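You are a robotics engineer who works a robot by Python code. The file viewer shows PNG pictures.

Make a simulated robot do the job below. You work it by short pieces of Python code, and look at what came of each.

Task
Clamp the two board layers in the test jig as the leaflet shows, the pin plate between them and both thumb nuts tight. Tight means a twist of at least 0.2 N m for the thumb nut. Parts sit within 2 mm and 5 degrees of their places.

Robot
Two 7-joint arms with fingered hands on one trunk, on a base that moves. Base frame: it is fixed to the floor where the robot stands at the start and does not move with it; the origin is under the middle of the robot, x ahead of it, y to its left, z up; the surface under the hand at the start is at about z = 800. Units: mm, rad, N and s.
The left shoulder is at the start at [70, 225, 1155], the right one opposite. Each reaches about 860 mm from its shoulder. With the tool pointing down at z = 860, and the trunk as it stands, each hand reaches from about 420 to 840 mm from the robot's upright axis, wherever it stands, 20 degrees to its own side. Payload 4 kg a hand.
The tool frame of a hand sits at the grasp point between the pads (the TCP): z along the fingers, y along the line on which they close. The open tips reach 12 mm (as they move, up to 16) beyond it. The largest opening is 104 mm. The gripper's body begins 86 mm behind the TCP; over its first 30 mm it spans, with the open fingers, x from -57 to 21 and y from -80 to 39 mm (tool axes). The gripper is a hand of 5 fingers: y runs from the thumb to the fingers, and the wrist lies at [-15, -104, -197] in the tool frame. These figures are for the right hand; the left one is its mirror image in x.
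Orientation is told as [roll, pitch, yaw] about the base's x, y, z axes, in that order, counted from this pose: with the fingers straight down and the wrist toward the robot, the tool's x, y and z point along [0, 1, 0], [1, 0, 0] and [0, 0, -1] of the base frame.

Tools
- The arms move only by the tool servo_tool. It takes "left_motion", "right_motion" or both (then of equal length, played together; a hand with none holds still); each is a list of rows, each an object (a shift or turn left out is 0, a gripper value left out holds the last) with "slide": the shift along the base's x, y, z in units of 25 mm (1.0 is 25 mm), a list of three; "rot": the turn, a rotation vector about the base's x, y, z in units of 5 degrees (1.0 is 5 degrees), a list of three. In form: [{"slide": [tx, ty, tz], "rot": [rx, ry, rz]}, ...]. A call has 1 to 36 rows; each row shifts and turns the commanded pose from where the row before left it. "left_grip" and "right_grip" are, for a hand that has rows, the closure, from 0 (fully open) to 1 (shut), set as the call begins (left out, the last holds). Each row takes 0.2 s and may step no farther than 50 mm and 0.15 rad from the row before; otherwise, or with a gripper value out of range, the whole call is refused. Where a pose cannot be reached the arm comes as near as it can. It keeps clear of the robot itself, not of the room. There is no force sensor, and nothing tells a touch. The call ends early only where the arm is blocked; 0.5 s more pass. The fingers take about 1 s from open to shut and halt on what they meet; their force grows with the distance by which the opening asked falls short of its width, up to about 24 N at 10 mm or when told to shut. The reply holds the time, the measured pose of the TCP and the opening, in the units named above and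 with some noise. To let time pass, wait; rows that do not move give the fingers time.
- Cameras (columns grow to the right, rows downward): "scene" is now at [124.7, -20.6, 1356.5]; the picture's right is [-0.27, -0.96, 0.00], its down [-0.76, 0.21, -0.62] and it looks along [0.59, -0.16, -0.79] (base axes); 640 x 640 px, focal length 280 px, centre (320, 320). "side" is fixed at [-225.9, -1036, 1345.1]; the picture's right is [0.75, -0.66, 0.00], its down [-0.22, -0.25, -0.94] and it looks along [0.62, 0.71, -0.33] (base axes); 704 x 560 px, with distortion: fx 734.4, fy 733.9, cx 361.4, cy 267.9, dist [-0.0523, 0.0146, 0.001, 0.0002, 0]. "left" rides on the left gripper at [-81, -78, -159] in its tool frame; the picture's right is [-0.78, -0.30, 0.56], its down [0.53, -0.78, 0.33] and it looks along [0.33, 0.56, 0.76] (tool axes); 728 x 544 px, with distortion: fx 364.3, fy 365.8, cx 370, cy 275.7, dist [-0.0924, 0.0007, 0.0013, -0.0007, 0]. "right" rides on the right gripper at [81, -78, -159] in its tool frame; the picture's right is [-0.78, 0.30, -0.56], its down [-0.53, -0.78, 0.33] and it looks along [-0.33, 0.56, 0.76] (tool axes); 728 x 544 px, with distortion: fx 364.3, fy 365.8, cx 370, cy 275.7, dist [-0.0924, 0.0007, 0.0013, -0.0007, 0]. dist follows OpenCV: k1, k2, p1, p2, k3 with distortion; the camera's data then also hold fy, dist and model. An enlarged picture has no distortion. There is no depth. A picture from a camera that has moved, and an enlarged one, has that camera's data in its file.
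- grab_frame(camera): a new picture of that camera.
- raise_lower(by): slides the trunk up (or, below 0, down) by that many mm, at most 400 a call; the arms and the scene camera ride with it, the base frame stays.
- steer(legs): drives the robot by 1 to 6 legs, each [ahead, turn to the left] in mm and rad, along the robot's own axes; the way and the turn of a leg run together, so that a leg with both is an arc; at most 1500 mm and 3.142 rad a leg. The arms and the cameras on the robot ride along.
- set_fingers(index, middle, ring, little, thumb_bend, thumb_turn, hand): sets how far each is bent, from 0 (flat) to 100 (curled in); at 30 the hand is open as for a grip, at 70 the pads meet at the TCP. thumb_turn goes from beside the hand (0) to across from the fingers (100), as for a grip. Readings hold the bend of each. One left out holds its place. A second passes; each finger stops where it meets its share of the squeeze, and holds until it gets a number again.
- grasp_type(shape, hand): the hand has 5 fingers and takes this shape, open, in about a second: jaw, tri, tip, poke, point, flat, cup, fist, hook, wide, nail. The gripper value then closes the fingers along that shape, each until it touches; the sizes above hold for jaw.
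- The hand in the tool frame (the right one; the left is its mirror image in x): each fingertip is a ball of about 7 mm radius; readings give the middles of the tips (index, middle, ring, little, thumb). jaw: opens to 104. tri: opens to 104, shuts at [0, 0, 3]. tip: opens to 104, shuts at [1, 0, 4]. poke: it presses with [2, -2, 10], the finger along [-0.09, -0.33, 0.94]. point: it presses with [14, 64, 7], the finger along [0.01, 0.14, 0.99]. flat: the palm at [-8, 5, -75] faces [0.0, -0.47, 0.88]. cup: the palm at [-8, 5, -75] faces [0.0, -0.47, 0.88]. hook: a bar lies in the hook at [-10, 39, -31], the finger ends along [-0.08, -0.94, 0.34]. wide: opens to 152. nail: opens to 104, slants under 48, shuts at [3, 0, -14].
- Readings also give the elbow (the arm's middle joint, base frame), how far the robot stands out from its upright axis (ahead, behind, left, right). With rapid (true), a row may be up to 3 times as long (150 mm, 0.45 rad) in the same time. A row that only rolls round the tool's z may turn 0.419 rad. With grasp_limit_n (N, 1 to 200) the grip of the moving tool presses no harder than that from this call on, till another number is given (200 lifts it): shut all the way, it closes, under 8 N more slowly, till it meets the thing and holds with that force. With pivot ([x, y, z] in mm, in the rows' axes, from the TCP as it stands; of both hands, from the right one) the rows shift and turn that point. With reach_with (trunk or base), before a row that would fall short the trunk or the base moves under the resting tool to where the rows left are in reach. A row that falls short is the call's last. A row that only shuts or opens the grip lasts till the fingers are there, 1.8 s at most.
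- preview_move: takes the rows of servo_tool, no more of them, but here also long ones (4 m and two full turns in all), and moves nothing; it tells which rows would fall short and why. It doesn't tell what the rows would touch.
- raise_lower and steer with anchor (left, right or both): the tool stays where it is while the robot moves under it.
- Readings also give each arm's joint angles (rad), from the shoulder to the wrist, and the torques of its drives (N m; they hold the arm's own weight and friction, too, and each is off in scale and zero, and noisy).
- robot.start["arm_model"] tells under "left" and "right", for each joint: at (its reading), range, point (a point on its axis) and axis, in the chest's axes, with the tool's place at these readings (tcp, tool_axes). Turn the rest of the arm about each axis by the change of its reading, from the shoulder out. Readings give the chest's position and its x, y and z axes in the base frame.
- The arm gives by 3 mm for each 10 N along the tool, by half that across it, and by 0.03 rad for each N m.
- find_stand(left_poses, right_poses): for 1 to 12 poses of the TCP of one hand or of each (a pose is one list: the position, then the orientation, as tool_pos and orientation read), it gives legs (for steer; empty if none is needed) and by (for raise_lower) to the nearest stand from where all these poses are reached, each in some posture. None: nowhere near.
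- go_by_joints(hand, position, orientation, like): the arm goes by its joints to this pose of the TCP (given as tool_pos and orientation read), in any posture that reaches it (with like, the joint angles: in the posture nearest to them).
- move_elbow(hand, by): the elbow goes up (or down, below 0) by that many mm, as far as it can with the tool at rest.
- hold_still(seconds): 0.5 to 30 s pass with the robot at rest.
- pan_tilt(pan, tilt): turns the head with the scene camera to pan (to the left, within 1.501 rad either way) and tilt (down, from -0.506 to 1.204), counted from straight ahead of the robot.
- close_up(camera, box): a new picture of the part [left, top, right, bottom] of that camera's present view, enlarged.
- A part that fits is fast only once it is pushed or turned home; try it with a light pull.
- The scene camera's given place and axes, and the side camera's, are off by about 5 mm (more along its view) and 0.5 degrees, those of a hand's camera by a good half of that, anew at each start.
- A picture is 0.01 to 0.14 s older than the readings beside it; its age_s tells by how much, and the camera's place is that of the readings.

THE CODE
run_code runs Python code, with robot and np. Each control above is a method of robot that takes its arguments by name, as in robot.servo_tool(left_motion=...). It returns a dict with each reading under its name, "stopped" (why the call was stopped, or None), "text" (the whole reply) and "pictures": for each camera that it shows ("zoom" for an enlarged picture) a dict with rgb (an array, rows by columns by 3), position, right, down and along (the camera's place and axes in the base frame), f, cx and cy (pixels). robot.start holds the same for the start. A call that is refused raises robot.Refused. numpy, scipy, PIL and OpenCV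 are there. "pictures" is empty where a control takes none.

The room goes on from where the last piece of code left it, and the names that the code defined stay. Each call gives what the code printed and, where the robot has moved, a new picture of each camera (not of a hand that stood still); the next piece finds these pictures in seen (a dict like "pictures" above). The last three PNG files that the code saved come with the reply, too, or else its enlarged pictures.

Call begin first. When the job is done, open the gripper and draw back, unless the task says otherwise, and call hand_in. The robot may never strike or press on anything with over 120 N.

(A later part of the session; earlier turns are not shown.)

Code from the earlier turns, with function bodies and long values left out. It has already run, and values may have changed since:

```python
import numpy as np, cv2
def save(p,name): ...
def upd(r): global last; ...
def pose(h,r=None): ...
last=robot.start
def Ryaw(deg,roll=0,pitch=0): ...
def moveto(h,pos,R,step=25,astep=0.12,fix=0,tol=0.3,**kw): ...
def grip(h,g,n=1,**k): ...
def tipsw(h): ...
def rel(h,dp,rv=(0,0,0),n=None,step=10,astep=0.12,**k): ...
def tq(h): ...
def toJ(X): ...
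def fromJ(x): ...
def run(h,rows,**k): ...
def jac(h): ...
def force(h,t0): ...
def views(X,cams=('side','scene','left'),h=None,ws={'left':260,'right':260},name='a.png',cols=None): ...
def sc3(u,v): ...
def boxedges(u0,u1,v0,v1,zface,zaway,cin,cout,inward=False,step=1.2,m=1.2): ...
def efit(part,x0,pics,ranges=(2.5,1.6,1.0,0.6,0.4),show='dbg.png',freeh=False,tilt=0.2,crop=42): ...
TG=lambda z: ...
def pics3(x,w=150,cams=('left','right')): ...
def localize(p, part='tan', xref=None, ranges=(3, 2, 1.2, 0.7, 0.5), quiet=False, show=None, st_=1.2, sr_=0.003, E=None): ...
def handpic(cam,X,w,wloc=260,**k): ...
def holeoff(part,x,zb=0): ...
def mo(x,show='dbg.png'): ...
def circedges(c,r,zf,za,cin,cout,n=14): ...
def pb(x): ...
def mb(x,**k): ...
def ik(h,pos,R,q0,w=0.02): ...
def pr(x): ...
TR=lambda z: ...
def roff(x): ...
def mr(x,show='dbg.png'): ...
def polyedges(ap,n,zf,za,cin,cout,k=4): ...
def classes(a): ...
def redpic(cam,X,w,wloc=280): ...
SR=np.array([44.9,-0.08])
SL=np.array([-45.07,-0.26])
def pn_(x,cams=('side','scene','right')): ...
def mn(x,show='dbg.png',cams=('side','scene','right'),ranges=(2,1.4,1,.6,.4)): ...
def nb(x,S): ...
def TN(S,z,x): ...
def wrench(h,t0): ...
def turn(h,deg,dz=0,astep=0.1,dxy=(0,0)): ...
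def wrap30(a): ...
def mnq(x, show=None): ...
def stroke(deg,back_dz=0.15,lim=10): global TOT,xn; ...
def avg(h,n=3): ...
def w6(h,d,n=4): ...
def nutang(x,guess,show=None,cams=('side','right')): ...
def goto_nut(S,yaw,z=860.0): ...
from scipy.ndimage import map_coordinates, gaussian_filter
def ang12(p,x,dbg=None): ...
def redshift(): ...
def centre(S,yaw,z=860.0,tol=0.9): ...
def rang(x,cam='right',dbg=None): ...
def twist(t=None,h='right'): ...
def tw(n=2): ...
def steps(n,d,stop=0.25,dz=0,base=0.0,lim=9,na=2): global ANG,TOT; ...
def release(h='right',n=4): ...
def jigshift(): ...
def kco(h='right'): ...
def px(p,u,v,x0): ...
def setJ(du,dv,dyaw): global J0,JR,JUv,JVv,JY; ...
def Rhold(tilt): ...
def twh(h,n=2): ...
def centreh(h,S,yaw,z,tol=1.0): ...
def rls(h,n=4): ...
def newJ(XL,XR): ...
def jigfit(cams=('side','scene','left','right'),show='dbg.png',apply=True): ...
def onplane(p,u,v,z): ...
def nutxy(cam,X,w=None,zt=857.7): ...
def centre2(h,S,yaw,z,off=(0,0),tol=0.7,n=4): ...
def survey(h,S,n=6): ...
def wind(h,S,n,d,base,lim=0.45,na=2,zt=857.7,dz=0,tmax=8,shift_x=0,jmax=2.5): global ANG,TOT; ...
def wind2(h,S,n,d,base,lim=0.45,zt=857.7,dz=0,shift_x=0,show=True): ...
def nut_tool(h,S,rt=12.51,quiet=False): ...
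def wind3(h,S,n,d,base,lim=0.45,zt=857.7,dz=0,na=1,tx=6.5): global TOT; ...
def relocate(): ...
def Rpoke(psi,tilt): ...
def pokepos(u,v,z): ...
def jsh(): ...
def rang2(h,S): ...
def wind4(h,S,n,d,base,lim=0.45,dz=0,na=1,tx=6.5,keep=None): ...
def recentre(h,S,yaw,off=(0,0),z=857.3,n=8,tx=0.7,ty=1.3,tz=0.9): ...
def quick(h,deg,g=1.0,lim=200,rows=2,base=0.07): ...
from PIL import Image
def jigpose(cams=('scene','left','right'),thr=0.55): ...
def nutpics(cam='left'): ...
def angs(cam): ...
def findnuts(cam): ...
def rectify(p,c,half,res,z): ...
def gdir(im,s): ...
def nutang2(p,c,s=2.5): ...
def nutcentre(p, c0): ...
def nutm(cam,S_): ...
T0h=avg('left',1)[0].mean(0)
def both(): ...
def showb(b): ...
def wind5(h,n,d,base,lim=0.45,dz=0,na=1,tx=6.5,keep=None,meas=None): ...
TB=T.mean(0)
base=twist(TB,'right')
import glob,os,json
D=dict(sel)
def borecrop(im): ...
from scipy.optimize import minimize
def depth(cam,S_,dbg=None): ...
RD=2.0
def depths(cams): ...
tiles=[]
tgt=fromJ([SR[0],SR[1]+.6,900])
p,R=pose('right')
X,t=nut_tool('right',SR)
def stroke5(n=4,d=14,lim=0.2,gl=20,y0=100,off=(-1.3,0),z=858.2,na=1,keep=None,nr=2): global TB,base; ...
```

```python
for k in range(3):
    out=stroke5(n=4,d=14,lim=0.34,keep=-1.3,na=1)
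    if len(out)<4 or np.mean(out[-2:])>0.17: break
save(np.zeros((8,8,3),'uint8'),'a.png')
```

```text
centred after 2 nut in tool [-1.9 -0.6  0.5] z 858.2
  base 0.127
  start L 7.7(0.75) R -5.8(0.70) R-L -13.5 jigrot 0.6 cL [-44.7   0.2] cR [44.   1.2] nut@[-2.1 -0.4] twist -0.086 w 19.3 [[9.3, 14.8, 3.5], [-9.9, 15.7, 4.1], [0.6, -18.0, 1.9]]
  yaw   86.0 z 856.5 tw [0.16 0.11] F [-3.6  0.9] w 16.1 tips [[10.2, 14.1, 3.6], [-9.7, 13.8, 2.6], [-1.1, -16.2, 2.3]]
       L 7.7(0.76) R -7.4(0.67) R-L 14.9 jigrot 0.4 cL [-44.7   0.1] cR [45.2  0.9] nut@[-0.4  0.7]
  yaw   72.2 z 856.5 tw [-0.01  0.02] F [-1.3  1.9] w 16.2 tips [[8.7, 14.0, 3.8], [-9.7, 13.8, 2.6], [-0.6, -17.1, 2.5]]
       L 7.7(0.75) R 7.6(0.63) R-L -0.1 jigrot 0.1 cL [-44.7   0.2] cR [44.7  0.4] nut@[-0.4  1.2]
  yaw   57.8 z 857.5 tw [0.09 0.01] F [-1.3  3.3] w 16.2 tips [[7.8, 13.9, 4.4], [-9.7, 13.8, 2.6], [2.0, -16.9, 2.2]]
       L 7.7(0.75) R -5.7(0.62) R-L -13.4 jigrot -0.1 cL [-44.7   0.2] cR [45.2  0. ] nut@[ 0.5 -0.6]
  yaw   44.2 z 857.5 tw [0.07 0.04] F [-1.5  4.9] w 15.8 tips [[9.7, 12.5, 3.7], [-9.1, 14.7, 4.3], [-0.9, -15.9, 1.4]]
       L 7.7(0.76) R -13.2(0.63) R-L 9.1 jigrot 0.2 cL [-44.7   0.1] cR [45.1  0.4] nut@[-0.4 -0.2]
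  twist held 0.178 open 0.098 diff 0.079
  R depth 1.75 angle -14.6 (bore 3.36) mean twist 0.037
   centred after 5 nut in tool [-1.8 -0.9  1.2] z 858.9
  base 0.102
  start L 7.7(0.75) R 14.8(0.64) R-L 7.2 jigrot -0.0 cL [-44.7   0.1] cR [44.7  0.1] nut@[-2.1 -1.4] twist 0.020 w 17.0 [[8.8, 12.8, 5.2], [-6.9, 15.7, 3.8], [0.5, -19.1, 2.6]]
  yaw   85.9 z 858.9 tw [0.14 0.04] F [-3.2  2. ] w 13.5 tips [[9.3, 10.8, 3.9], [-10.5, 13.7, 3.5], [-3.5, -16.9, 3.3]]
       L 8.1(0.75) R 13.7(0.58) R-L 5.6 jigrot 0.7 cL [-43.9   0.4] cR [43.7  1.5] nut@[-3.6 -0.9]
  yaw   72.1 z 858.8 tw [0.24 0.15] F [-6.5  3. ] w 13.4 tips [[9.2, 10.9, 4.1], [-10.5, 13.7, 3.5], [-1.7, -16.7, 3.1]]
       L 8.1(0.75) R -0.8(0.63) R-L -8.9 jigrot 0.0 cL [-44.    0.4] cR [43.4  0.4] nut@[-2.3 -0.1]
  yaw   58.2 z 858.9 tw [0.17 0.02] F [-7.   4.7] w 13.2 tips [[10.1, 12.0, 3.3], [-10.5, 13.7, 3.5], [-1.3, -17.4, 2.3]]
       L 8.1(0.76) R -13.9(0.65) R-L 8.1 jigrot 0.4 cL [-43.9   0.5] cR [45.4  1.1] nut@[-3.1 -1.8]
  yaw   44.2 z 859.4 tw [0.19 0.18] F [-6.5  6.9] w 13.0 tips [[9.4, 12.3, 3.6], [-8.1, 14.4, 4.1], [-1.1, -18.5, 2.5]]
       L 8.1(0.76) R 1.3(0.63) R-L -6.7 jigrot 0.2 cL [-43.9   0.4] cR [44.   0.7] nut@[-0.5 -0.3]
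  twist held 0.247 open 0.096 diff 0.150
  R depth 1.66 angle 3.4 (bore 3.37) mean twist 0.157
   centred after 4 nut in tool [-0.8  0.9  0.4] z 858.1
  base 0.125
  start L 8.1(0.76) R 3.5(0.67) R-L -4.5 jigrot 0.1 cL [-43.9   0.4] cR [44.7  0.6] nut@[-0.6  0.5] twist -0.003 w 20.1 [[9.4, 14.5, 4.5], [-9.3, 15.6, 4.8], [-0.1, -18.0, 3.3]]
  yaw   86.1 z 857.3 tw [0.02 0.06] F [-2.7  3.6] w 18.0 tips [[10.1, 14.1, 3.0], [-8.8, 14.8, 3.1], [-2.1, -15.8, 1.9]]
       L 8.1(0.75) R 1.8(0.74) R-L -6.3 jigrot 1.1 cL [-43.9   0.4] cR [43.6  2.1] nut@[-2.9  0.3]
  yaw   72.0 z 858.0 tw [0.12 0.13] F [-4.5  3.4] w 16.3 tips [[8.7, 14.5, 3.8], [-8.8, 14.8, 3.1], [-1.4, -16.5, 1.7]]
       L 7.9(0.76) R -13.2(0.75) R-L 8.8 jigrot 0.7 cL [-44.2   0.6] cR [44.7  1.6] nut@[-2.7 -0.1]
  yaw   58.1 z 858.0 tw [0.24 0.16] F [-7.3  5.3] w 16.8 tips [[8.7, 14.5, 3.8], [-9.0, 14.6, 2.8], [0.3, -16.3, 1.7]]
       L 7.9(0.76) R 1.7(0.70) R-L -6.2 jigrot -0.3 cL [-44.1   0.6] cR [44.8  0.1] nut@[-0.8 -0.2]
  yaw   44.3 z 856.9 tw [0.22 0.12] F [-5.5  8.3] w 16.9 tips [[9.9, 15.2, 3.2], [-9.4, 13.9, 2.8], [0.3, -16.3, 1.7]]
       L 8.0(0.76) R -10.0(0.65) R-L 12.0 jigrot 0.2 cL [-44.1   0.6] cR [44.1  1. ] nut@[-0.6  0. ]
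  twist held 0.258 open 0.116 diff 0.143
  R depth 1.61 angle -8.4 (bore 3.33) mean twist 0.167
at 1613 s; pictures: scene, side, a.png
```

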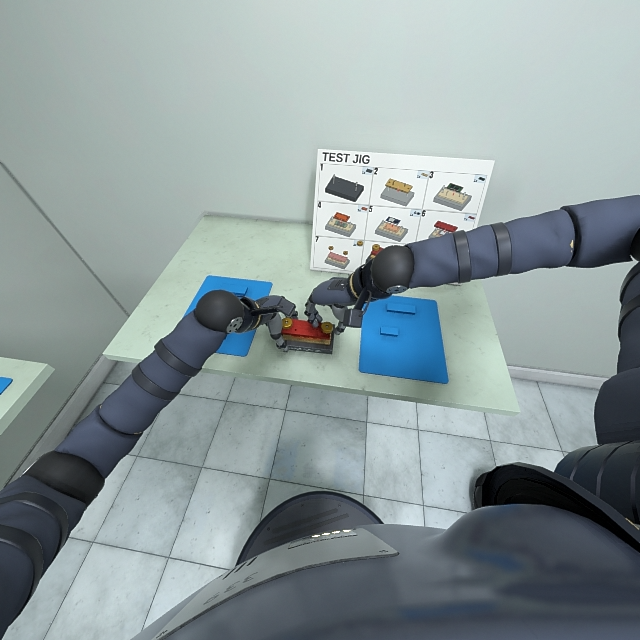

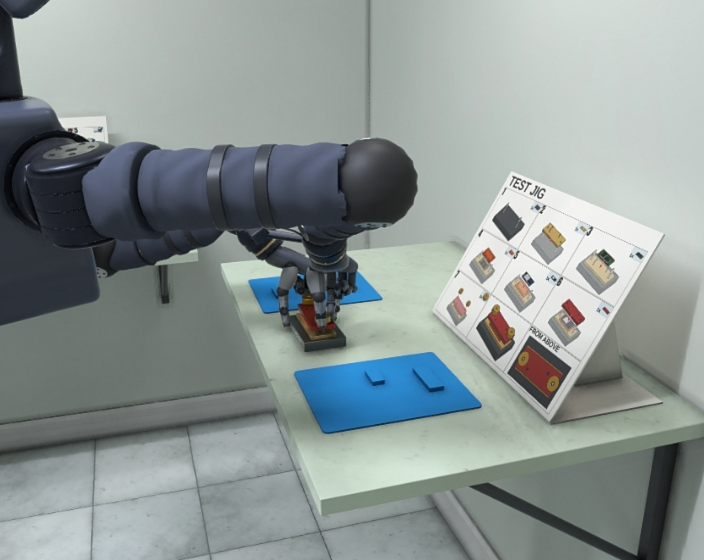

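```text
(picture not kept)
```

```python
out=stroke5(n=5,d=12,lim=0.45,keep=-1.3,na=2,gl=22,y0=102,nr=3)
if len(out)==5 and np.mean(out[-3:])<0.24:
    out=stroke5(n=5,d=12,lim=0.45,keep=-1.3,na=2,gl=22,y0=102,nr=3)
ps=views(fromJ([30,0,850]),cams=('side','left','right'),ws={'side':118,'left':260,'right':260})
```

```text
centred after 2 nut in tool [-1.3 -0.1  0.3] z 858.0
  base 0.135
  start L 8.0(0.76) R -8.6(0.70) R-L 13.5 jigrot 0.7 cL [-44.1   0.6] cR [43.5  1.7] nut@[-1.2 -0.4] twist -0.059 w 19.0 [[9.0, 14.6, 3.0], [-8.4, 15.4, 3.8], [-0.1, -17.9, 3.7]]
  yaw   90.5 z 856.6 tw [ 0.01 -0.01  0.01] F [-1.9  2.3] w 14.8 tips [[10.8, 14.0, 3.7], [-9.0, 14.1, 3.9], [-1.4, -16.3, 2.0]]
       L 8.0(0.76) R -8.9(0.62) R-L 13.1 jigrot 0.8 cL [-44.1   0.5] cR [43.3  1.8] nut@[-2.5  0.6]
  yaw   78.3 z 858.4 tw [0.14 0.15 0.12] F [0.6 0.7] w 14.7 tips [[9.3, 15.1, 3.6], [-8.3, 12.7, 2.9], [-2.0, -16.6, 2.2]]
       L 7.8(0.76) R -9.6(0.65) R-L 12.6 jigrot -0.2 cL [-44.3   1.1] cR [44.5  0.7] nut@[ 0.7 -0.6]
  yaw   66.3 z 857.3 tw [0.26 0.24 0.27] F [0.1 2.1] w 14.9 tips [[9.3, 15.1, 3.6], [-8.3, 12.7, 2.9], [-1.1, -15.7, 3.3]]
       L 7.2(0.76) R 8.1(0.70) R-L 0.9 jigrot -0.8 cL [-44.2   1.1] cR [45.9 -0.1] nut@[ 2.2 -1.8]
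  yaw   54.5 z 856.8 tw [0.18 0.16 0.24] F [0.5 4.7] w 14.8 tips [[9.3, 15.1, 3.6], [-8.3, 12.7, 2.9], [-0.5, -16.5, 2.6]]
       L 6.2(0.76) R -3.5(0.67) R-L -9.6 jigrot -0.6 cL [-44.7  -0.1] cR [44.5 -1. ] nut@[1.4 0.6]
  yaw   42.6 z 857.3 tw [0.17 0.16 0.2 ] F [1.4 5. ] w 14.8 tips [[9.3, 15.1, 3.6], [-8.3, 12.7, 2.9], [0.0, -16.3, 3.0]]
       L 5.9(0.76) R 14.6(0.63) R-L 8.8 jigrot -2.2 cL [-43.9   0.9] cR [45.6 -2.6] nut@[ 1.7 -1.6]
  twist held 0.287 open 0.126 diff 0.161
  R depth 1.52 angle -13.2 (bore 3.38) mean twist 0.191
   centred after 1 nut in tool [-0.8 -0.1  0.9] z 858.6
  base 0.111
  start L 6.5(0.76) R -13.3(0.72) R-L 10.1 jigrot -0.2 cL [-45.8  -0.5] cR [44.3 -0.8] nut@[-1.2 -0.3] twist -0.080 w 18.7 [[8.9, 15.9, 4.6], [-9.1, 15.2, 3.5], [-0.2, -16.9, 2.7]]
  yaw   90.2 z 858.0 tw [0.   0.13 0.08] F [-0.7  1.3] w 16.8 tips [[8.9, 14.6, 4.3], [-10.0, 14.9, 3.3], [-1.8, -15.5, 2.3]]
       L 6.5(0.76) R -13.9(0.68) R-L 9.5 jigrot -1.0 cL [-45.8  -0.6] cR [43.6 -2.2] nut@[-0.   1.6]
  yaw   78.3 z 858.2 tw [0.21 0.21 0.26] F [-0.1  1. ] w 17.1 tips [[9.5, 14.7, 3.2], [-7.7, 15.3, 3.7], [-2.3, -16.5, 2.0]]
       L 6.5(0.76) R 13.0(0.61) R-L 6.5 jigrot -0.3 cL [-45.8  -0.6] cR [43.7 -1. ] nut@[-1.6  1.1]
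  yaw   65.8 z 861.0 tw [0.08 0.07 0.08] F [-5.1 -7.5] w 3.3 tips [[10.2, 7.0, 4.5], [-7.5, 10.2, 3.5], [12.9, 4.8, -2.1]]
       L 8.1(0.75) R 7.2(0.63) R-L -0.9 jigrot 1.3 cL [-43.5  -1.7] cR [45.9  0.3] nut@[-5.  -5.6]
  twist held 0.211 open 0.116 diff 0.095
  R depth 1.45 angle 6.1 (bore 3.31) mean twist 0.152
at 1651 s; pictures: scene, right, side, a.png
```

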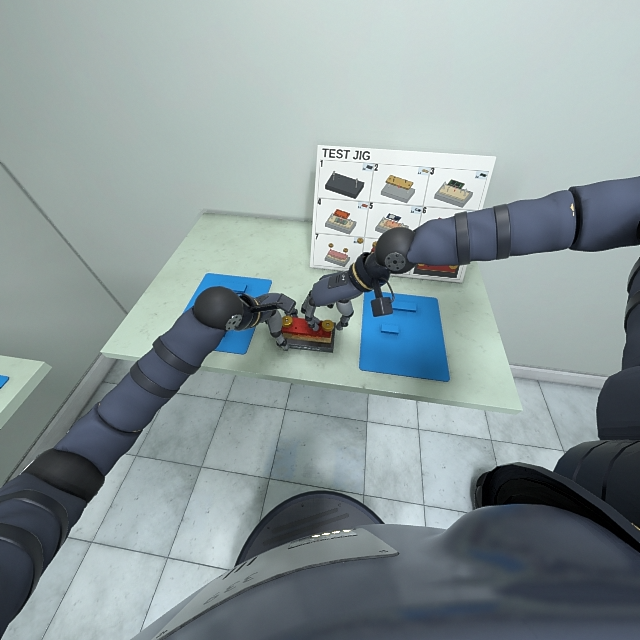

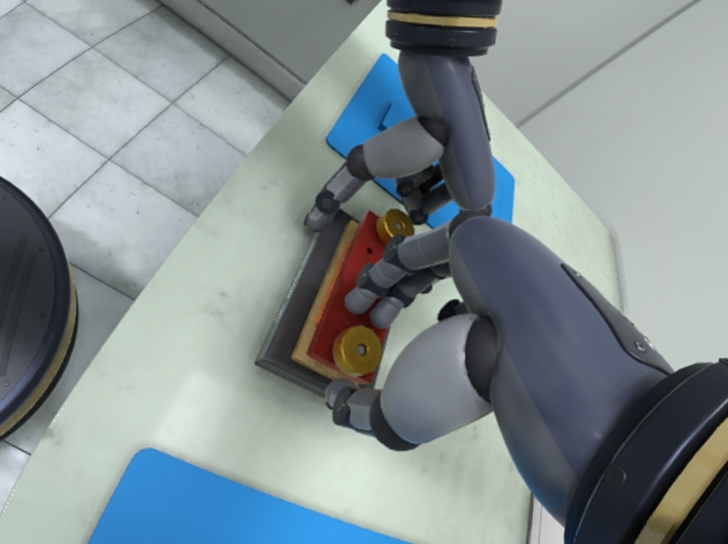

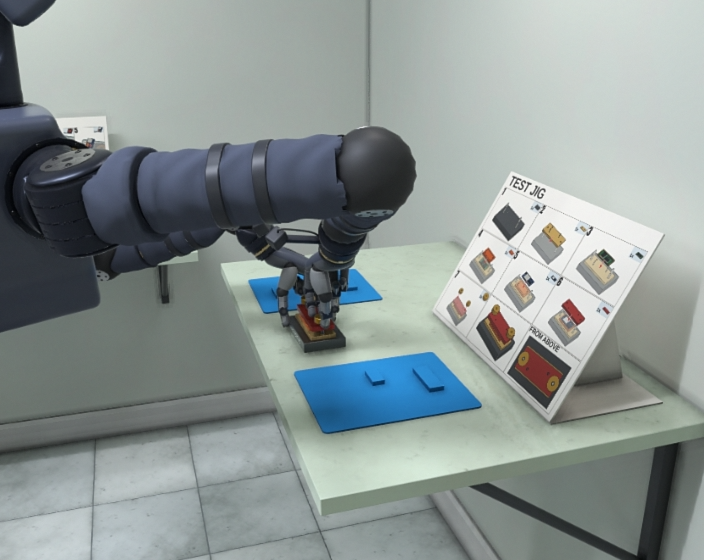

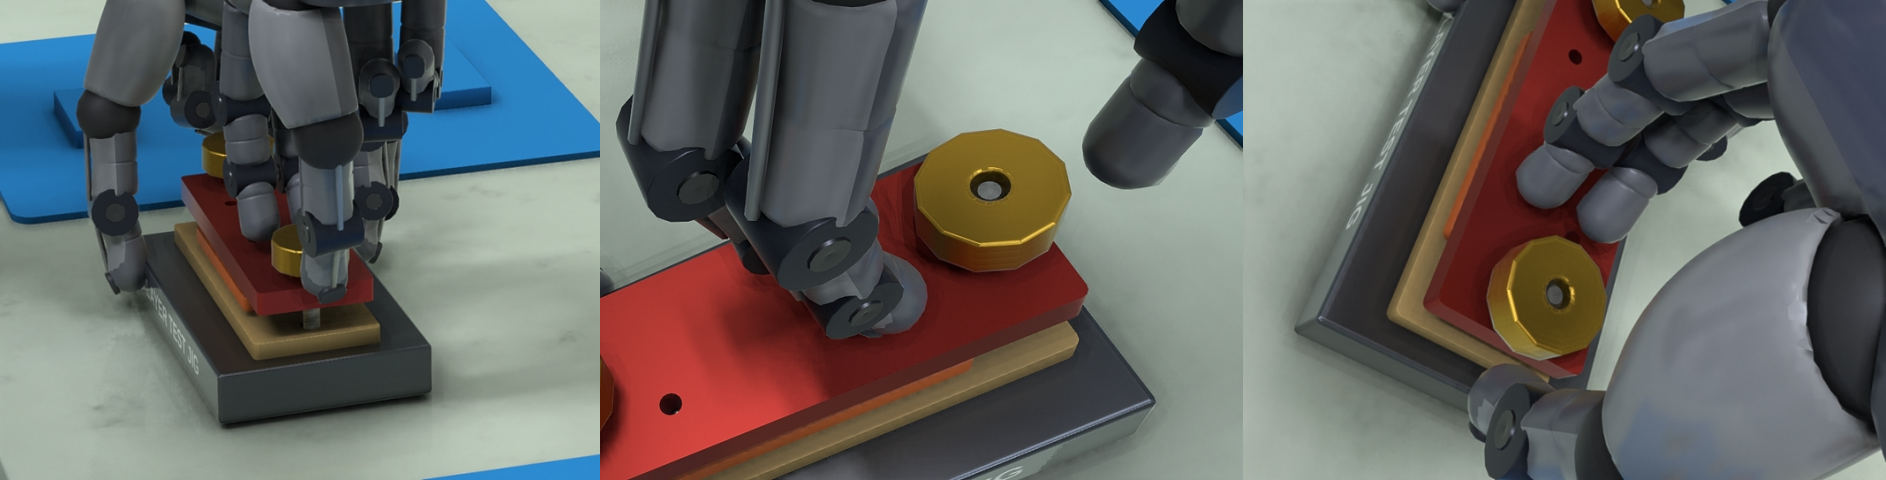

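```python
b=both(); print(showb(b))
newJ(fromJ([b['cL'][0],b['cL'][1]-.3,0]),fromJ([b['cR'][0],b['cR'][1]-1.0,0]))
print(np.array([toJ(t) for t in tipsw('left')]).round(1), force('left',T0h), last['left_width'])
HIST=[]
def state():
    b=both(); dd,k,rb,rf,a,o=depth('right',SR); r_=(b['aR']-b['aL']+15)%30-15
    print('  ',showb(b),'depth %.2f'%dd); return r_,dd,b
def qstroke(y0=96,deg=48,rows=4,gl=200,off=(-1.3,0),z=857.5,dz=-0.25):
    grip('right',0.62,grasp_limit_n=200)
    recentre('right',SR,y0,off=off,z=z)
    grip('right',0.70)
    r0,d0,b0=state()
    mv=[{'slide':[0,0,0]}]+[{'rot':[0,0,-deg/rows/5],'slide':[0,0,dz/25]} for i in range(rows)]
    r=robot.servo_tool(right_motion=mv,right_grip=1.0,grasp_limit_n=gl)
    r2=robot.servo_tool(right_motion=[{'slide':[0,0,0]}],right_grip=0.66)
    upd(r); T=tq('right'); t=twist(T,'right'); tp=np.array(last['right_fingertips'])[[0,1,4]]; w=last['right_width']; p,R=pose('right'); c=last['clock']
    upd(r2); T2=np.vstack([tq('right')[None],avg('right',2)[0]]).mean(0); t2=twist(T2,'right')
    F=np.linalg.lstsq(jac('right')[:3].T[4:6]@R[:,:2],T[4:6]-T2[4:6],rcond=None)[0]
    print(f'   {r["stopped"]} twist {t-t2:.3f} F {F.round(1)} z {p[2]} w {w} tips {tp.round(1).tolist()} t {c}')
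    r1,d1,b1=state(); adv=(r0-r1+4)%30-4
    print('   advance %.1f (mod 30) depth %.2f -> %.2f'%(adv,d0,d1)); HIST.append((adv,t-t2,d0,d1)); return adv,t-t2,w
qstroke(deg=40,rows=4)
save(np.zeros((8,8,3),'uint8'),'a.png')
```

```text
L 8.4(0.75) R 6.1(0.73) R-L -2.2 jigrot -1.0 cL [-43.1   0.2] cR [47.  -1.3] nut@[-2.6 -3.3]
J [493.711 -99.107   0.   ] -23.34441480979862 moved 3.987203034977974 0.4855851902013768
[[ -36.9   40.8  816.4]
 [ -52.4   39.9  811.7]
 [ -88.9   -4.   873.1]
 [-102.    -5.7  874.4]
 [ -42.2  -42.2  815.8]] [-3.012 -2.253  0.348] 66.5
   centred after 4 nut in tool [-1.  -1.1 -0.2] z 857.5
   L 9.9(0.75) R 8.5(0.74) R-L -1.4 jigrot 1.3 cL [-45.3   0.3] cR [44.2  2.3] nut@[-1.1 -1. ] depth 1.46
   None twist 0.218 F [2.2 1.6] z 856.4 w 14.4 tips [[10.6, 15.2, 3.3], [-9.2, 12.2, 1.6], [-5.3, -14.1, 1.7]] t 1657.3
   L 8.1(0.76) R 6.1(0.76) R-L -1.9 jigrot -0.6 cL [-46.7   0.6] cR [43.9 -0.3] nut@[2.2 0.7] depth 1.48
   advance 0.5 (mod 30) depth 1.46 -> 1.48
at 1660 s; pictures: scene, right, side, a.png
```

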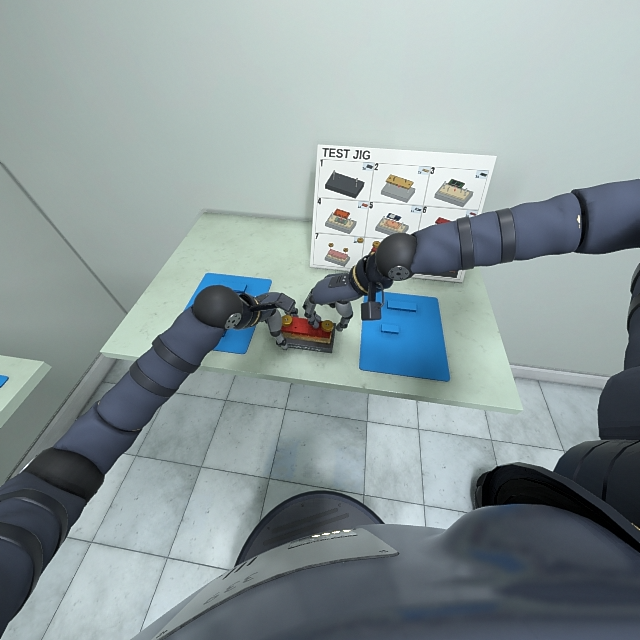

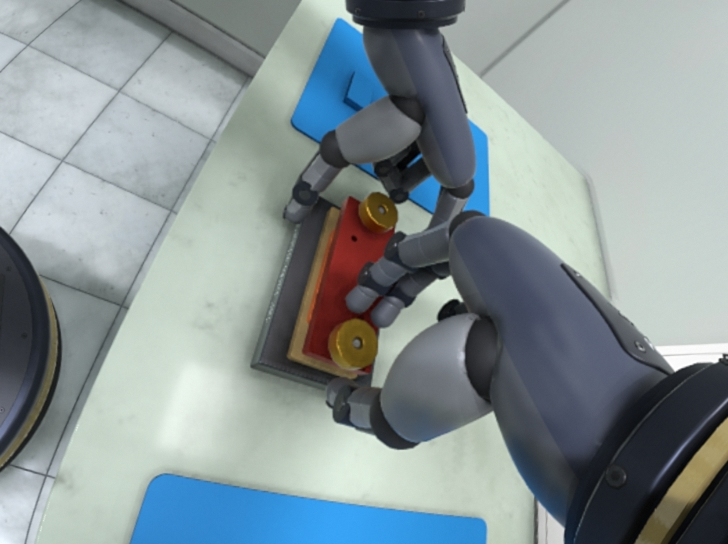

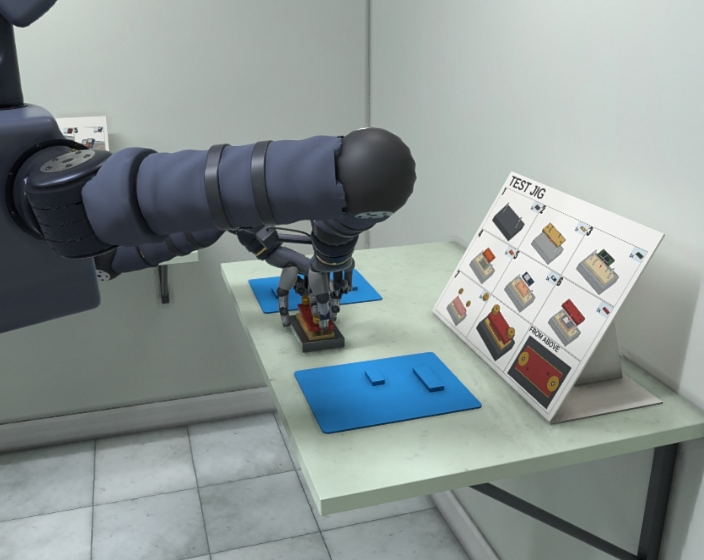

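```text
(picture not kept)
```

```python
grip('right',0.62)
rel('right',[0,0,32],step=10)
turn('right',90-np.degrees(last['right_orientation'][2]),astep=0.14)
grip('right',0.8)
print([k for k in last.keys()])
def fing(): 
    print({k:v for k,v in last.items() if k.startswith('right') and ('bend' in k or 'finger' in k) and 'tips' not in k}, last['right_width'], np.array(last['right_fingertips'])[[0,1,4]].round(1).tolist())
fing()
for tt in (100,92,84):
    upd(robot.set_fingers(thumb_turn=tt,hand='right')); fing()
upd(robot.set_fingers(index=60,middle=60,thumb_bend=60,thumb_turn=100,hand='right')); fing()
upd(robot.set_fingers(thumb_turn=92,hand='right')); fing()
upd(robot.set_fingers(index=55,middle=55,thumb_bend=55,hand='right')); fing()
print(last['text'])
```

```text
['stopped', 'text', 'clock', 'left_tool_pos', 'left_orientation', 'left_width', 'left_shape', 'left_bend', 'left_fingertips', 'left_joint angles', 'left_joint torques', 'left_elbow', 'right_tool_pos', 'right_orientation', 'right_width', 'right_shape', 'right_bend', 'right_fingertips', 'right_joint angles', 'right_joint torques', 'right_elbow', "right joints allow a turn about the tool's z of", 'trunk travel left (down, up)', 'robot x, y, heading', 'stands out', 'chest position', 'chest axes', 'head pan, tilt', 'pictures']
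{'right_bend': [62.0, 62.0, 95.0, 96.0, 62.0, 100.0]} 20.1 [[7.9, 17.0, 4.0], [-9.1, 16.0, 4.1], [-0.3, -16.8, 3.3]]
{'right_bend': [61.0, 62.0, 95.0, 96.0, 62.0, 100.0]} 21.8 [[8.3, 17.8, 3.8], [-9.1, 16.0, 4.1], [-0.8, -17.8, 3.1]]
{'right_bend': [61.0, 62.0, 95.0, 96.0, 62.0, 95.0]} 22.7 [[8.3, 17.8, 3.8], [-9.1, 16.0, 4.1], [11.7, -19.6, 3.0]]
{'right_bend': [61.0, 62.0, 95.0, 96.0, 62.0, 89.0]} 25.0 [[8.3, 17.8, 3.8], [-9.1, 16.0, 4.1], [20.7, -21.1, 2.0]]
{'right_bend': [60.0, 60.0, 95.0, 96.0, 61.0, 100.0]} 26.9 [[6.2, 19.9, 4.0], [-10.4, 20.1, 3.6], [0.6, -20.7, 3.6]]
{'right_bend': [60.0, 60.0, 95.0, 96.0, 61.0, 95.0]} 27.4 [[6.2, 19.9, 4.0], [-10.4, 20.1, 3.6], [11.1, -22.2, 3.8]]
{'right_bend': [55.0, 55.0, 95.0, 96.0, 57.0, 95.0]} 39.9 [[5.5, 26.3, 3.7], [-11.5, 26.0, 4.7], [10.4, -28.6, 4.5]]
clock: 1669.4
left_tool_pos: [512.1, -57.1, 818.2]
left_orientation: [-0.313, 0.001, -0.395]
left_width: 65.7
left_shape: tri
left_bend: [44.0, 44.0, 100.0, 100.0, 46.0, 99.0]
left_fingertips: [[-9.1, 40.1, 3.8], [8.6, 41.1, 4.7], [24.8, -3.6, -65.8], [36.9, -5.0, -71.1], [0.7, -42.1, 2.9]]
left_joint angles: [0.672, 0.269, -0.911, 1.759, 0.564, -1.244, 0.73]
left_joint torques: [14.55, -1.22, 5.99, 3.65, -0.92, 0.54, 0.2]
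left_elbow: [281.3, 298.6, 903.2]
right_tool_pos: [476.9, -140.2, 890.3]
right_orientation: [-0.005, -0.006, 1.567]
right_width: 39.9
right_shape: fingers
right_bend: [55.0, 55.0, 95.0, 96.0, 57.0, 95.0]
right_fingertips: [[5.5, 26.3, 3.7], [-11.5, 26.0, 4.7], [-24.8, -7.2, -55.4], [-35.6, -7.5, -61.0], [10.4, -28.6, 4.5]]
right_joint angles: [1.679, 0.892, -1.909, 1.815, 2.093, -0.833, -0.916]
right_joint torques: [14.45, -0.9, 9.7, -0.19, 0.34, 0.47, 0.16]
right_elbow: [292.4, -470.3, 1165.3]
trunk travel left (down, up): [-642.0, 298.0]
robot x, y, heading: [-0.8, 0.4, 0.0]
stands out: [588.0, 270.0, 368.0, 546.0]
chest position: [0.4, -0.3, 1149.7]
chest axes: [[1.0, 0.0, 0.0001], [0.0, 1.0, 0.0004], [-0.0001, -0.0004, 1.0]]
head pan, tilt: [-0.269, 0.908]
at 1669 s; pictures: scene, right, side
```

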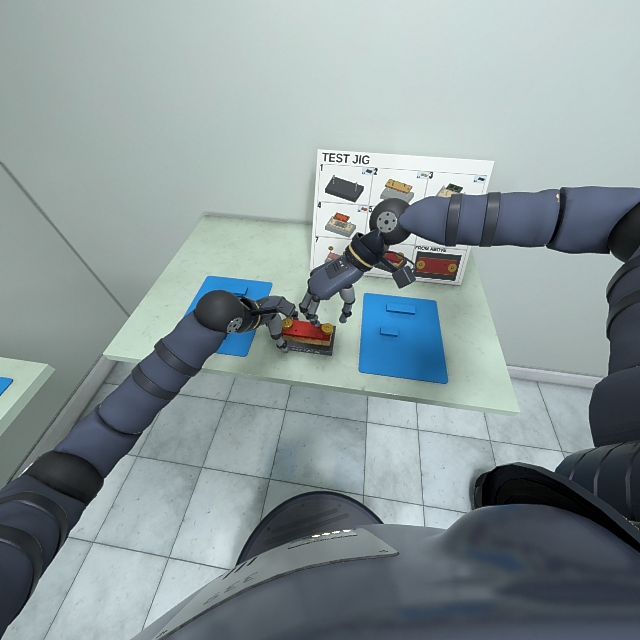

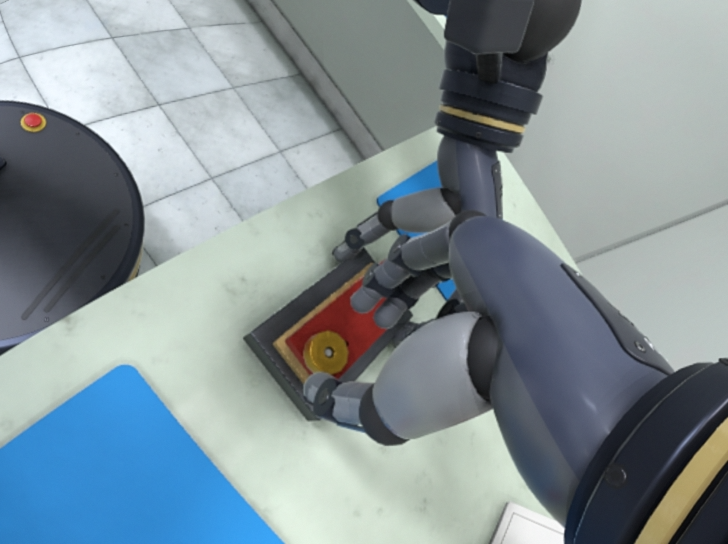

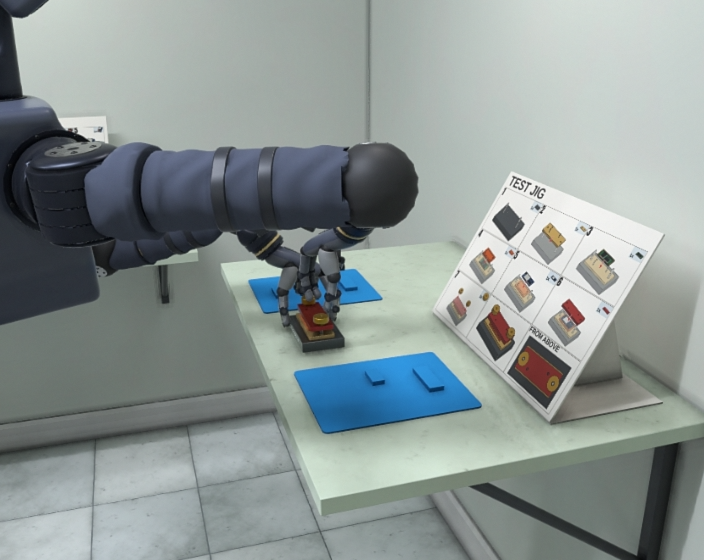

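```python
def fopen(v=57): return upd(robot.set_fingers(index=v,middle=v,thumb_bend=v,thumb_turn=100,hand='right'))
def fclose(tt=100,v=72): return upd(robot.set_fingers(index=v,middle=v,thumb_bend=v,thumb_turn=tt,hand='right'))
def line(h='right',na=1):
    Ts=[tq(h)]+(list(avg(h,na)[0]) if na else []); ts=[twist(T,h)-base for T in Ts]; T=np.mean(Ts,0); p,R=pose(h)
    F=np.linalg.lstsq(jac(h)[:3].T[4:6]@R[:,:2],T[4:6]-TB[4:6],rcond=None)[0]
    b=both(); tp=np.array(last[h+'_fingertips'])[[0,1,4]]
    print(f'  yaw {np.degrees(last[h+"_orientation"][2]):6.1f} z {last[h+"_tool_pos"][2]} tw {np.round(ts,2)} F {F.round(1)} w {last[h+"_width"]} tips {tp.round(1).tolist()} t {last["clock"]}\n       {showb(b)}')
    bad=last[h+'_width']<11 or tp[:2,1].min()<9 or tp[2][1]>-12 or last[h+'_tool_pos'][2]>860
    return np.mean(ts),tp,b,bad
fopen(); fing()
p,R=pose('right'); X,t=nut_tool('right',SR)
rel('right',np.r_[R[:2,:2]@(t[:2]-[-2.2,0]),870-p[2]],step=12)
recentre('right',SR,100,off=(-2.0,0),z=856.6,tz=0.7)
r0,d0,b0=state()
T,O,P=avg('right',3); TB=T.mean(0); base=twist(TB,'right'); print('  base %.3f'%base)
fclose(99); t,tp,b,bad=line(na=0)
tt=99
for i in range(4):
    if bad: break
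    turn('right',-11,astep=0.2/1.4); t,tp,b,bad=line(na=1)
    if not bad and tp[2][0]-b['t'][0]<-0.5 and tt>95:
        tt-=2; fclose(tt); print('   thumb_turn',tt); t,tp,b,bad=line(na=0)
t1=twist(tq('right'),'right'); fopen(); t0=twh('right',2); print('held-open %.3f'%(t1-t0))
r1,d1,b1=state()
ps=views(fromJ([30,0,850]),cams=('side','left','right'),ws={'side':118,'left':260,'right':260})
```

```text
{'right_bend': [56.0, 56.0, 95.0, 96.0, 57.0, 100.0]} 37.2 [[6.5, 24.6, 3.8], [-11.1, 25.1, 4.0], [0.3, -26.9, 3.7]]
   nut in tool [ 0.5  0.3 32.6] by size [ 1.  -0.2 31.5] sc 0.64 r 12.58 yaw 89.8
   centred after 1 nut in tool [-1.9 -1.1 -1.1] z 856.6
   L 8.0(0.76) R 5.8(0.73) R-L -2.2 jigrot 0.0 cL [-46.6   0.2] cR [42.2  0.2] nut@[-1.9 -1.1] depth 1.52
  base 0.100
  yaw  100.2 z 856.9 tw [0.06] F [0.2 3.5] w 9.2 tips [[7.0, 13.1, 4.2], [-12.1, 10.1, 3.2], [2.7, -11.8, 4.8]] t 1675.4
       L 8.0(0.76) R 5.9(0.65) R-L -2.1 jigrot 0.1 cL [-46.7   0.2] cR [41.7  0.3] nut@[-4.9  2.3]
held-open 0.050
   L 8.1(0.76) R 5.8(0.74) R-L -2.2 jigrot -0.2 cL [-46.7   0.1] cR [42.6 -0.2] nut@[-2.3 -0.3] depth 1.35
at 1678 s; pictures: scene, right, side, a.png
```

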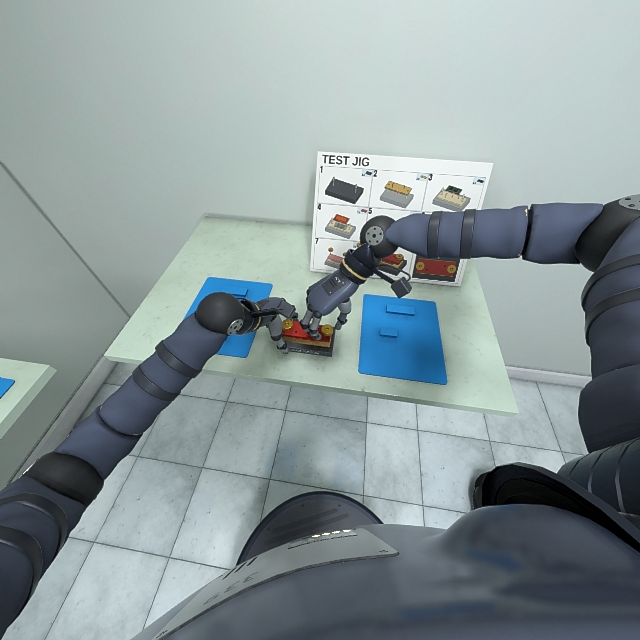

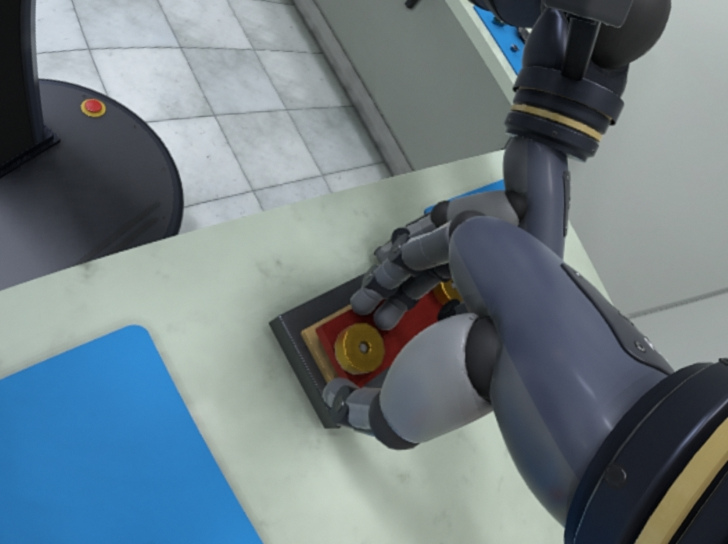

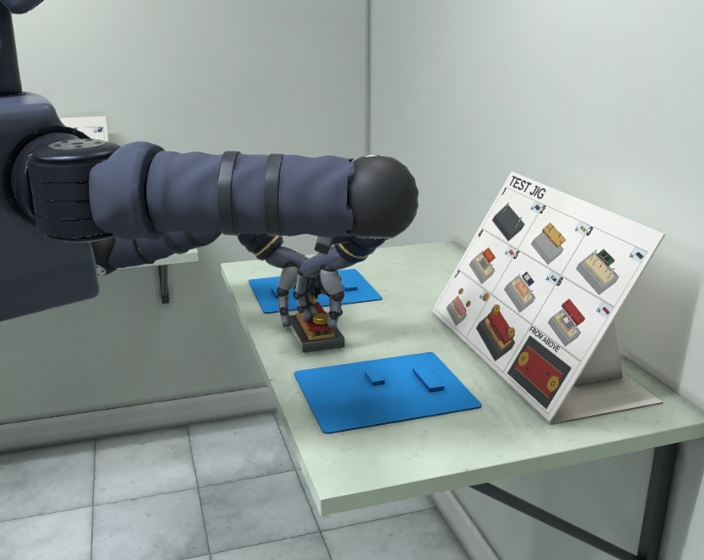

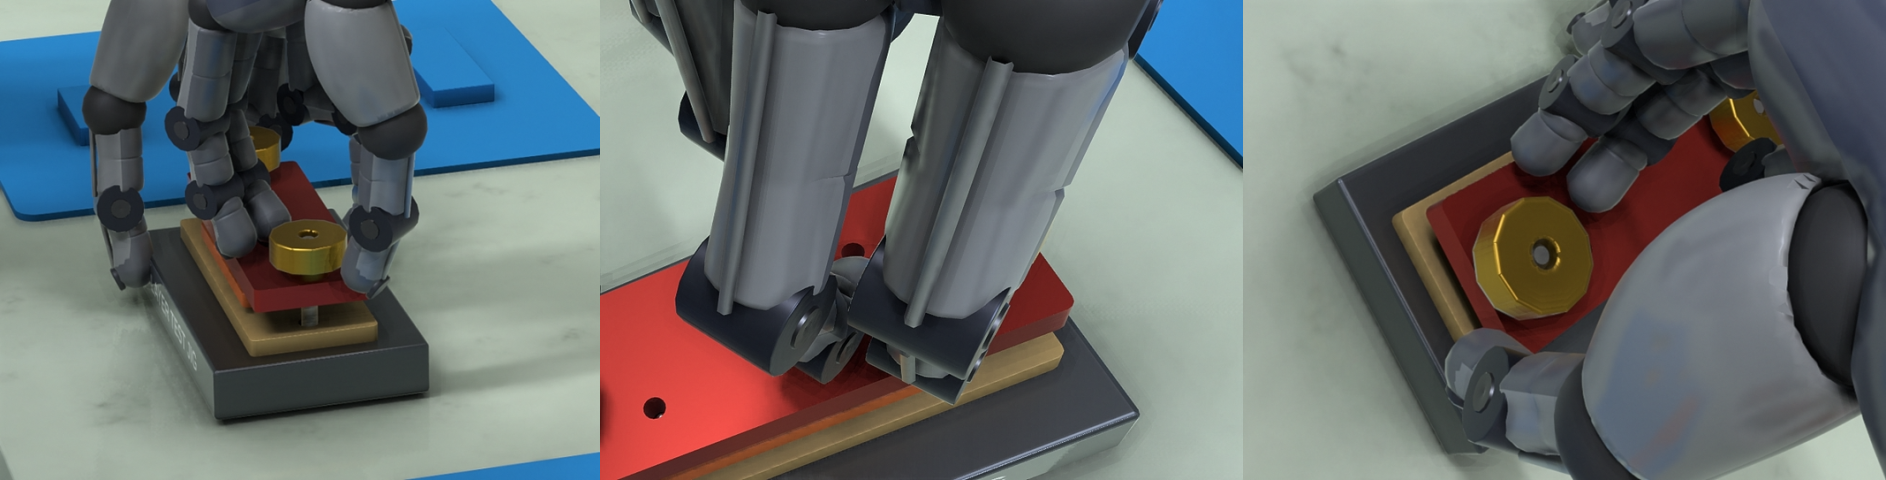

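```python
def rightzooms(k=6):
    allf=sorted(glob.glob('pics/*.png'),key=lambda s:int(os.path.basename(s).split('_')[0])); nm=[os.path.basename(s) for s in allf]
    return [s for i,s in enumerate(allf) if 'zoom' in s and i>0 and 'right' in nm[i-1]][-k:]
def sheet2(fl,cols=3,w=620,name='a.png'):
    tiles=[]
    for s in fl:
        im=np.array(Image.open(s).convert('RGB')); c=cv2.resize((255*(im/255.)**0.75).astype('uint8'),(w,int(w*544/728)),interpolation=cv2.INTER_AREA)
        cv2.putText(c,os.path.basename(s),(4,20),cv2.FONT_HERSHEY_SIMPLEX,0.7,(0,0,255),2); tiles.append(c)
    while len(tiles)%cols: tiles.append(tiles[0]*0)
    save(np.vstack([np.hstack(tiles[i:i+cols]) for i in range(0,len(tiles),cols)]),name)
sheet2(rightzooms(6))
```

```text
at 1678 s; pictures: a.png
```

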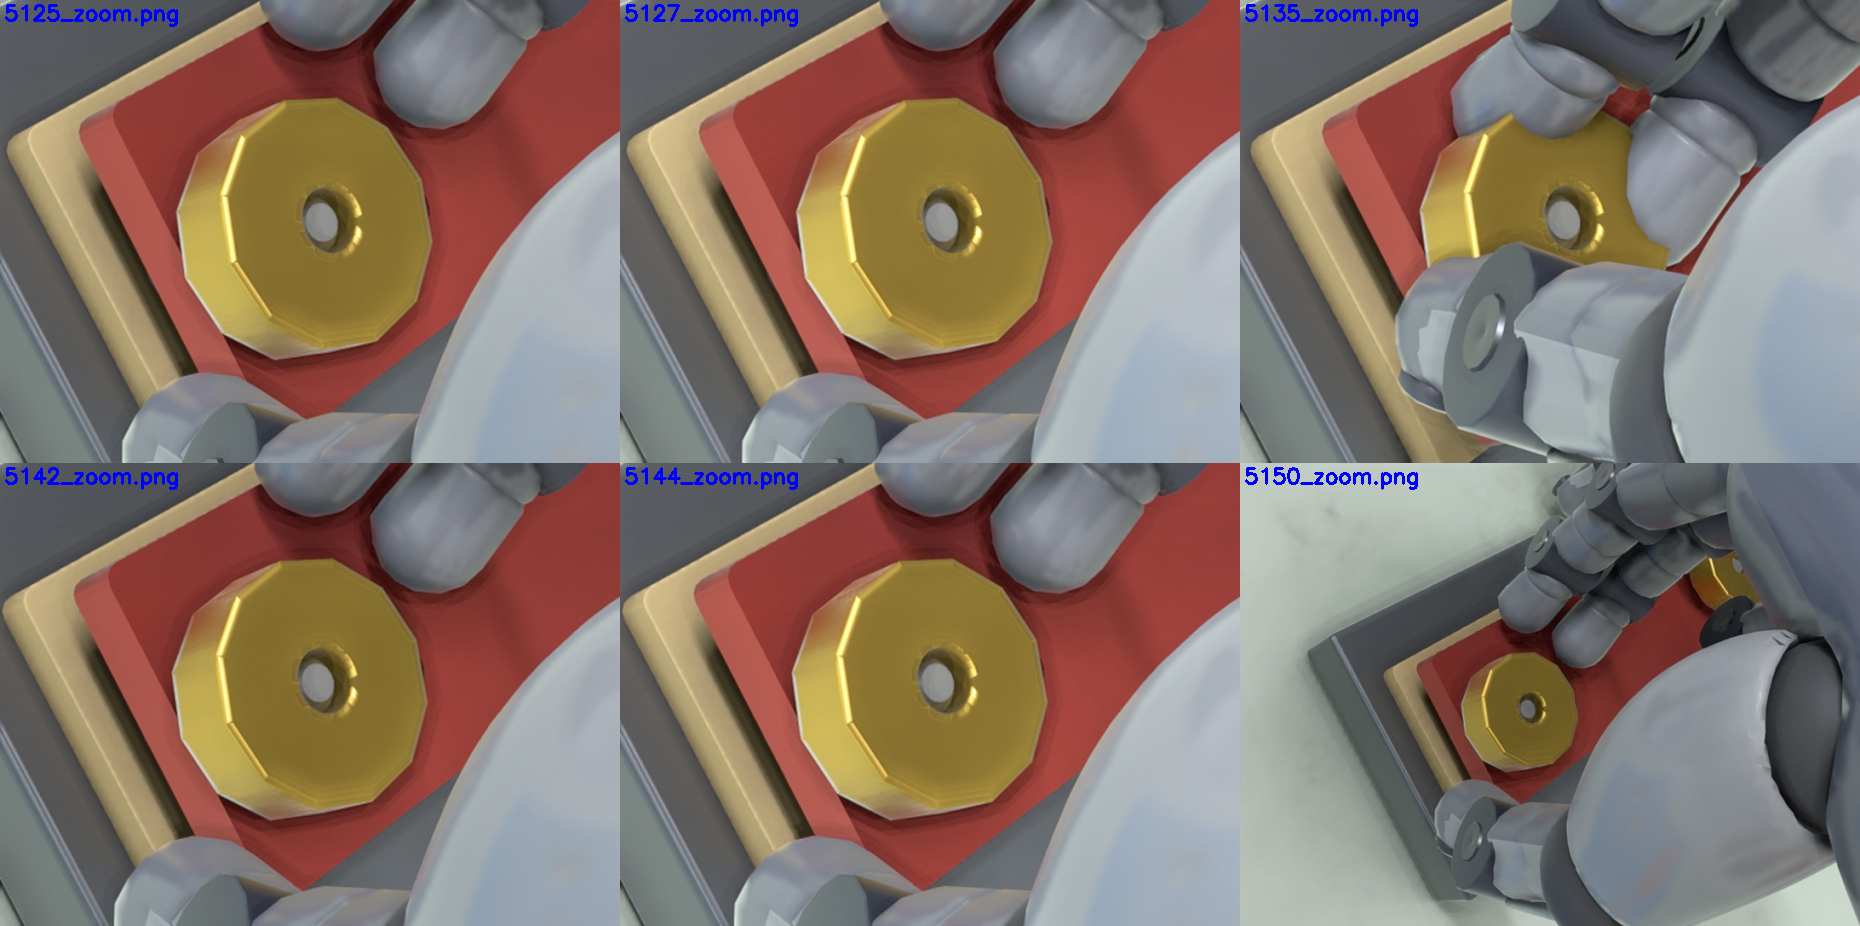

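```python
def line(h='right',na=1):
    Ts=[tq(h)]+(list(avg(h,na)[0]) if na else []); ts=[twist(T,h)-base for T in Ts]; T=np.mean(Ts,0); p,R=pose(h)
    F=np.linalg.lstsq(jac(h)[:3].T[4:6]@R[:,:2],T[4:6]-TB[4:6],rcond=None)[0]
    b=both(); tp=np.array(last[h+'_fingertips'])[[0,1,4]]
    print(f'  yaw {np.degrees(last[h+"_orientation"][2]):6.1f} z {last[h+"_tool_pos"][2]} tw {np.round(ts,2)} F {F.round(1)} w {last[h+"_width"]} tips {tp.round(1).tolist()} t {last["clock"]}\n       {showb(b)}')
    bad=tp[:2,1].min()<5 or tp[2][1]>-7 or last[h+'_tool_pos'][2]>860 or abs(tp[2][0])>8
    return np.mean(ts),tp,b,bad
def fstroke(n=4,d=11,tt=100,v=72,off=(-2.0,0),z=856.8,y0=100,na=1,lim=0.5,dz=0):
    global TB,base
    recentre('right',SR,y0,off=off,z=z,tz=0.7)
    r0,d0,b0=state()
    T,O,P=avg('right',3); TB=T.mean(0); base=twist(TB,'right'); print('  base %.3f'%base)
    fclose(tt,v); t,tp,b,bad=line(na=0); out=[]
    for i in range(n):
        if bad or t>lim: break
        r=turn('right',-d,dz,astep=0.145); t,tp,b,bad=line(na=na); out.append(t); bad=bad or bool(r['stopped'])
    t1=twist(tq('right'),'right'); fopen(); t0=twh('right',2); print('  held-open %.3f'%(t1-t0))
    r1,d1,b1=state(); print('  advance %.1f mod 30'%((r0-r1+4)%30-4)); return out
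out=fstroke()
sheet2(rightzooms(7)[:6])
```

```text
centred after 7 nut in tool [-1.5 -1.9 -1.9] z 855.8
   L 8.1(0.76) R 6.0(0.73) R-L -2.1 jigrot -0.1 cL [-46.7   0.2] cR [44.4 -0. ] nut@[-1.5 -1.9] depth 1.38
  base 0.108
  yaw  100.2 z 856.9 tw [0.06] F [-1.5  2.2] w 16.8 tips [[6.7, 16.7, 5.0], [-12.1, 17.5, 5.4], [-1.0, -13.3, 5.3]] t 1684.3
       L 8.1(0.76) R 5.8(0.71) R-L -2.3 jigrot 0.2 cL [-46.8   0.2] cR [43.2  0.5] nut@[-2.9  2. ]
  yaw   89.2 z 856.2 tw [-0.05  0.15] F [-4.1  2.5] w 11.8 tips [[7.3, 12.6, 4.5], [-11.0, 12.1, 3.3], [3.0, -12.6, 2.7]] t 1685.6
       L 8.1(0.76) R 5.3(0.69) R-L -2.8 jigrot 0.7 cL [-46.7   0.2] cR [42.8  1.2] nut@[-3.1  1.4]
  yaw   78.4 z 854.7 tw [0.1  0.05] F [-3.6 -3.3] w 0.1 tips [[6.2, 11.1, 4.4], [-12.1, 9.4, 3.5], [13.7, 7.7, -4.4]] t 1687.0
       L 8.5(0.77) R 6.2(0.62) R-L -2.2 jigrot -1.0 cL [-46.7   0.1] cR [47.7 -1.6] nut@[-1.5 -5.9]
  held-open 0.027
   L 13.1(0.74) R 3.9(0.25) R-L -9.2 jigrot -2.0 cL [-44.3   0.8] cR [43.5 -2.3] nut@[-1.1  1.3] depth 4.25
  advance 7.1 mod 30
at 1689 s; pictures: scene, right, side, a.png
```

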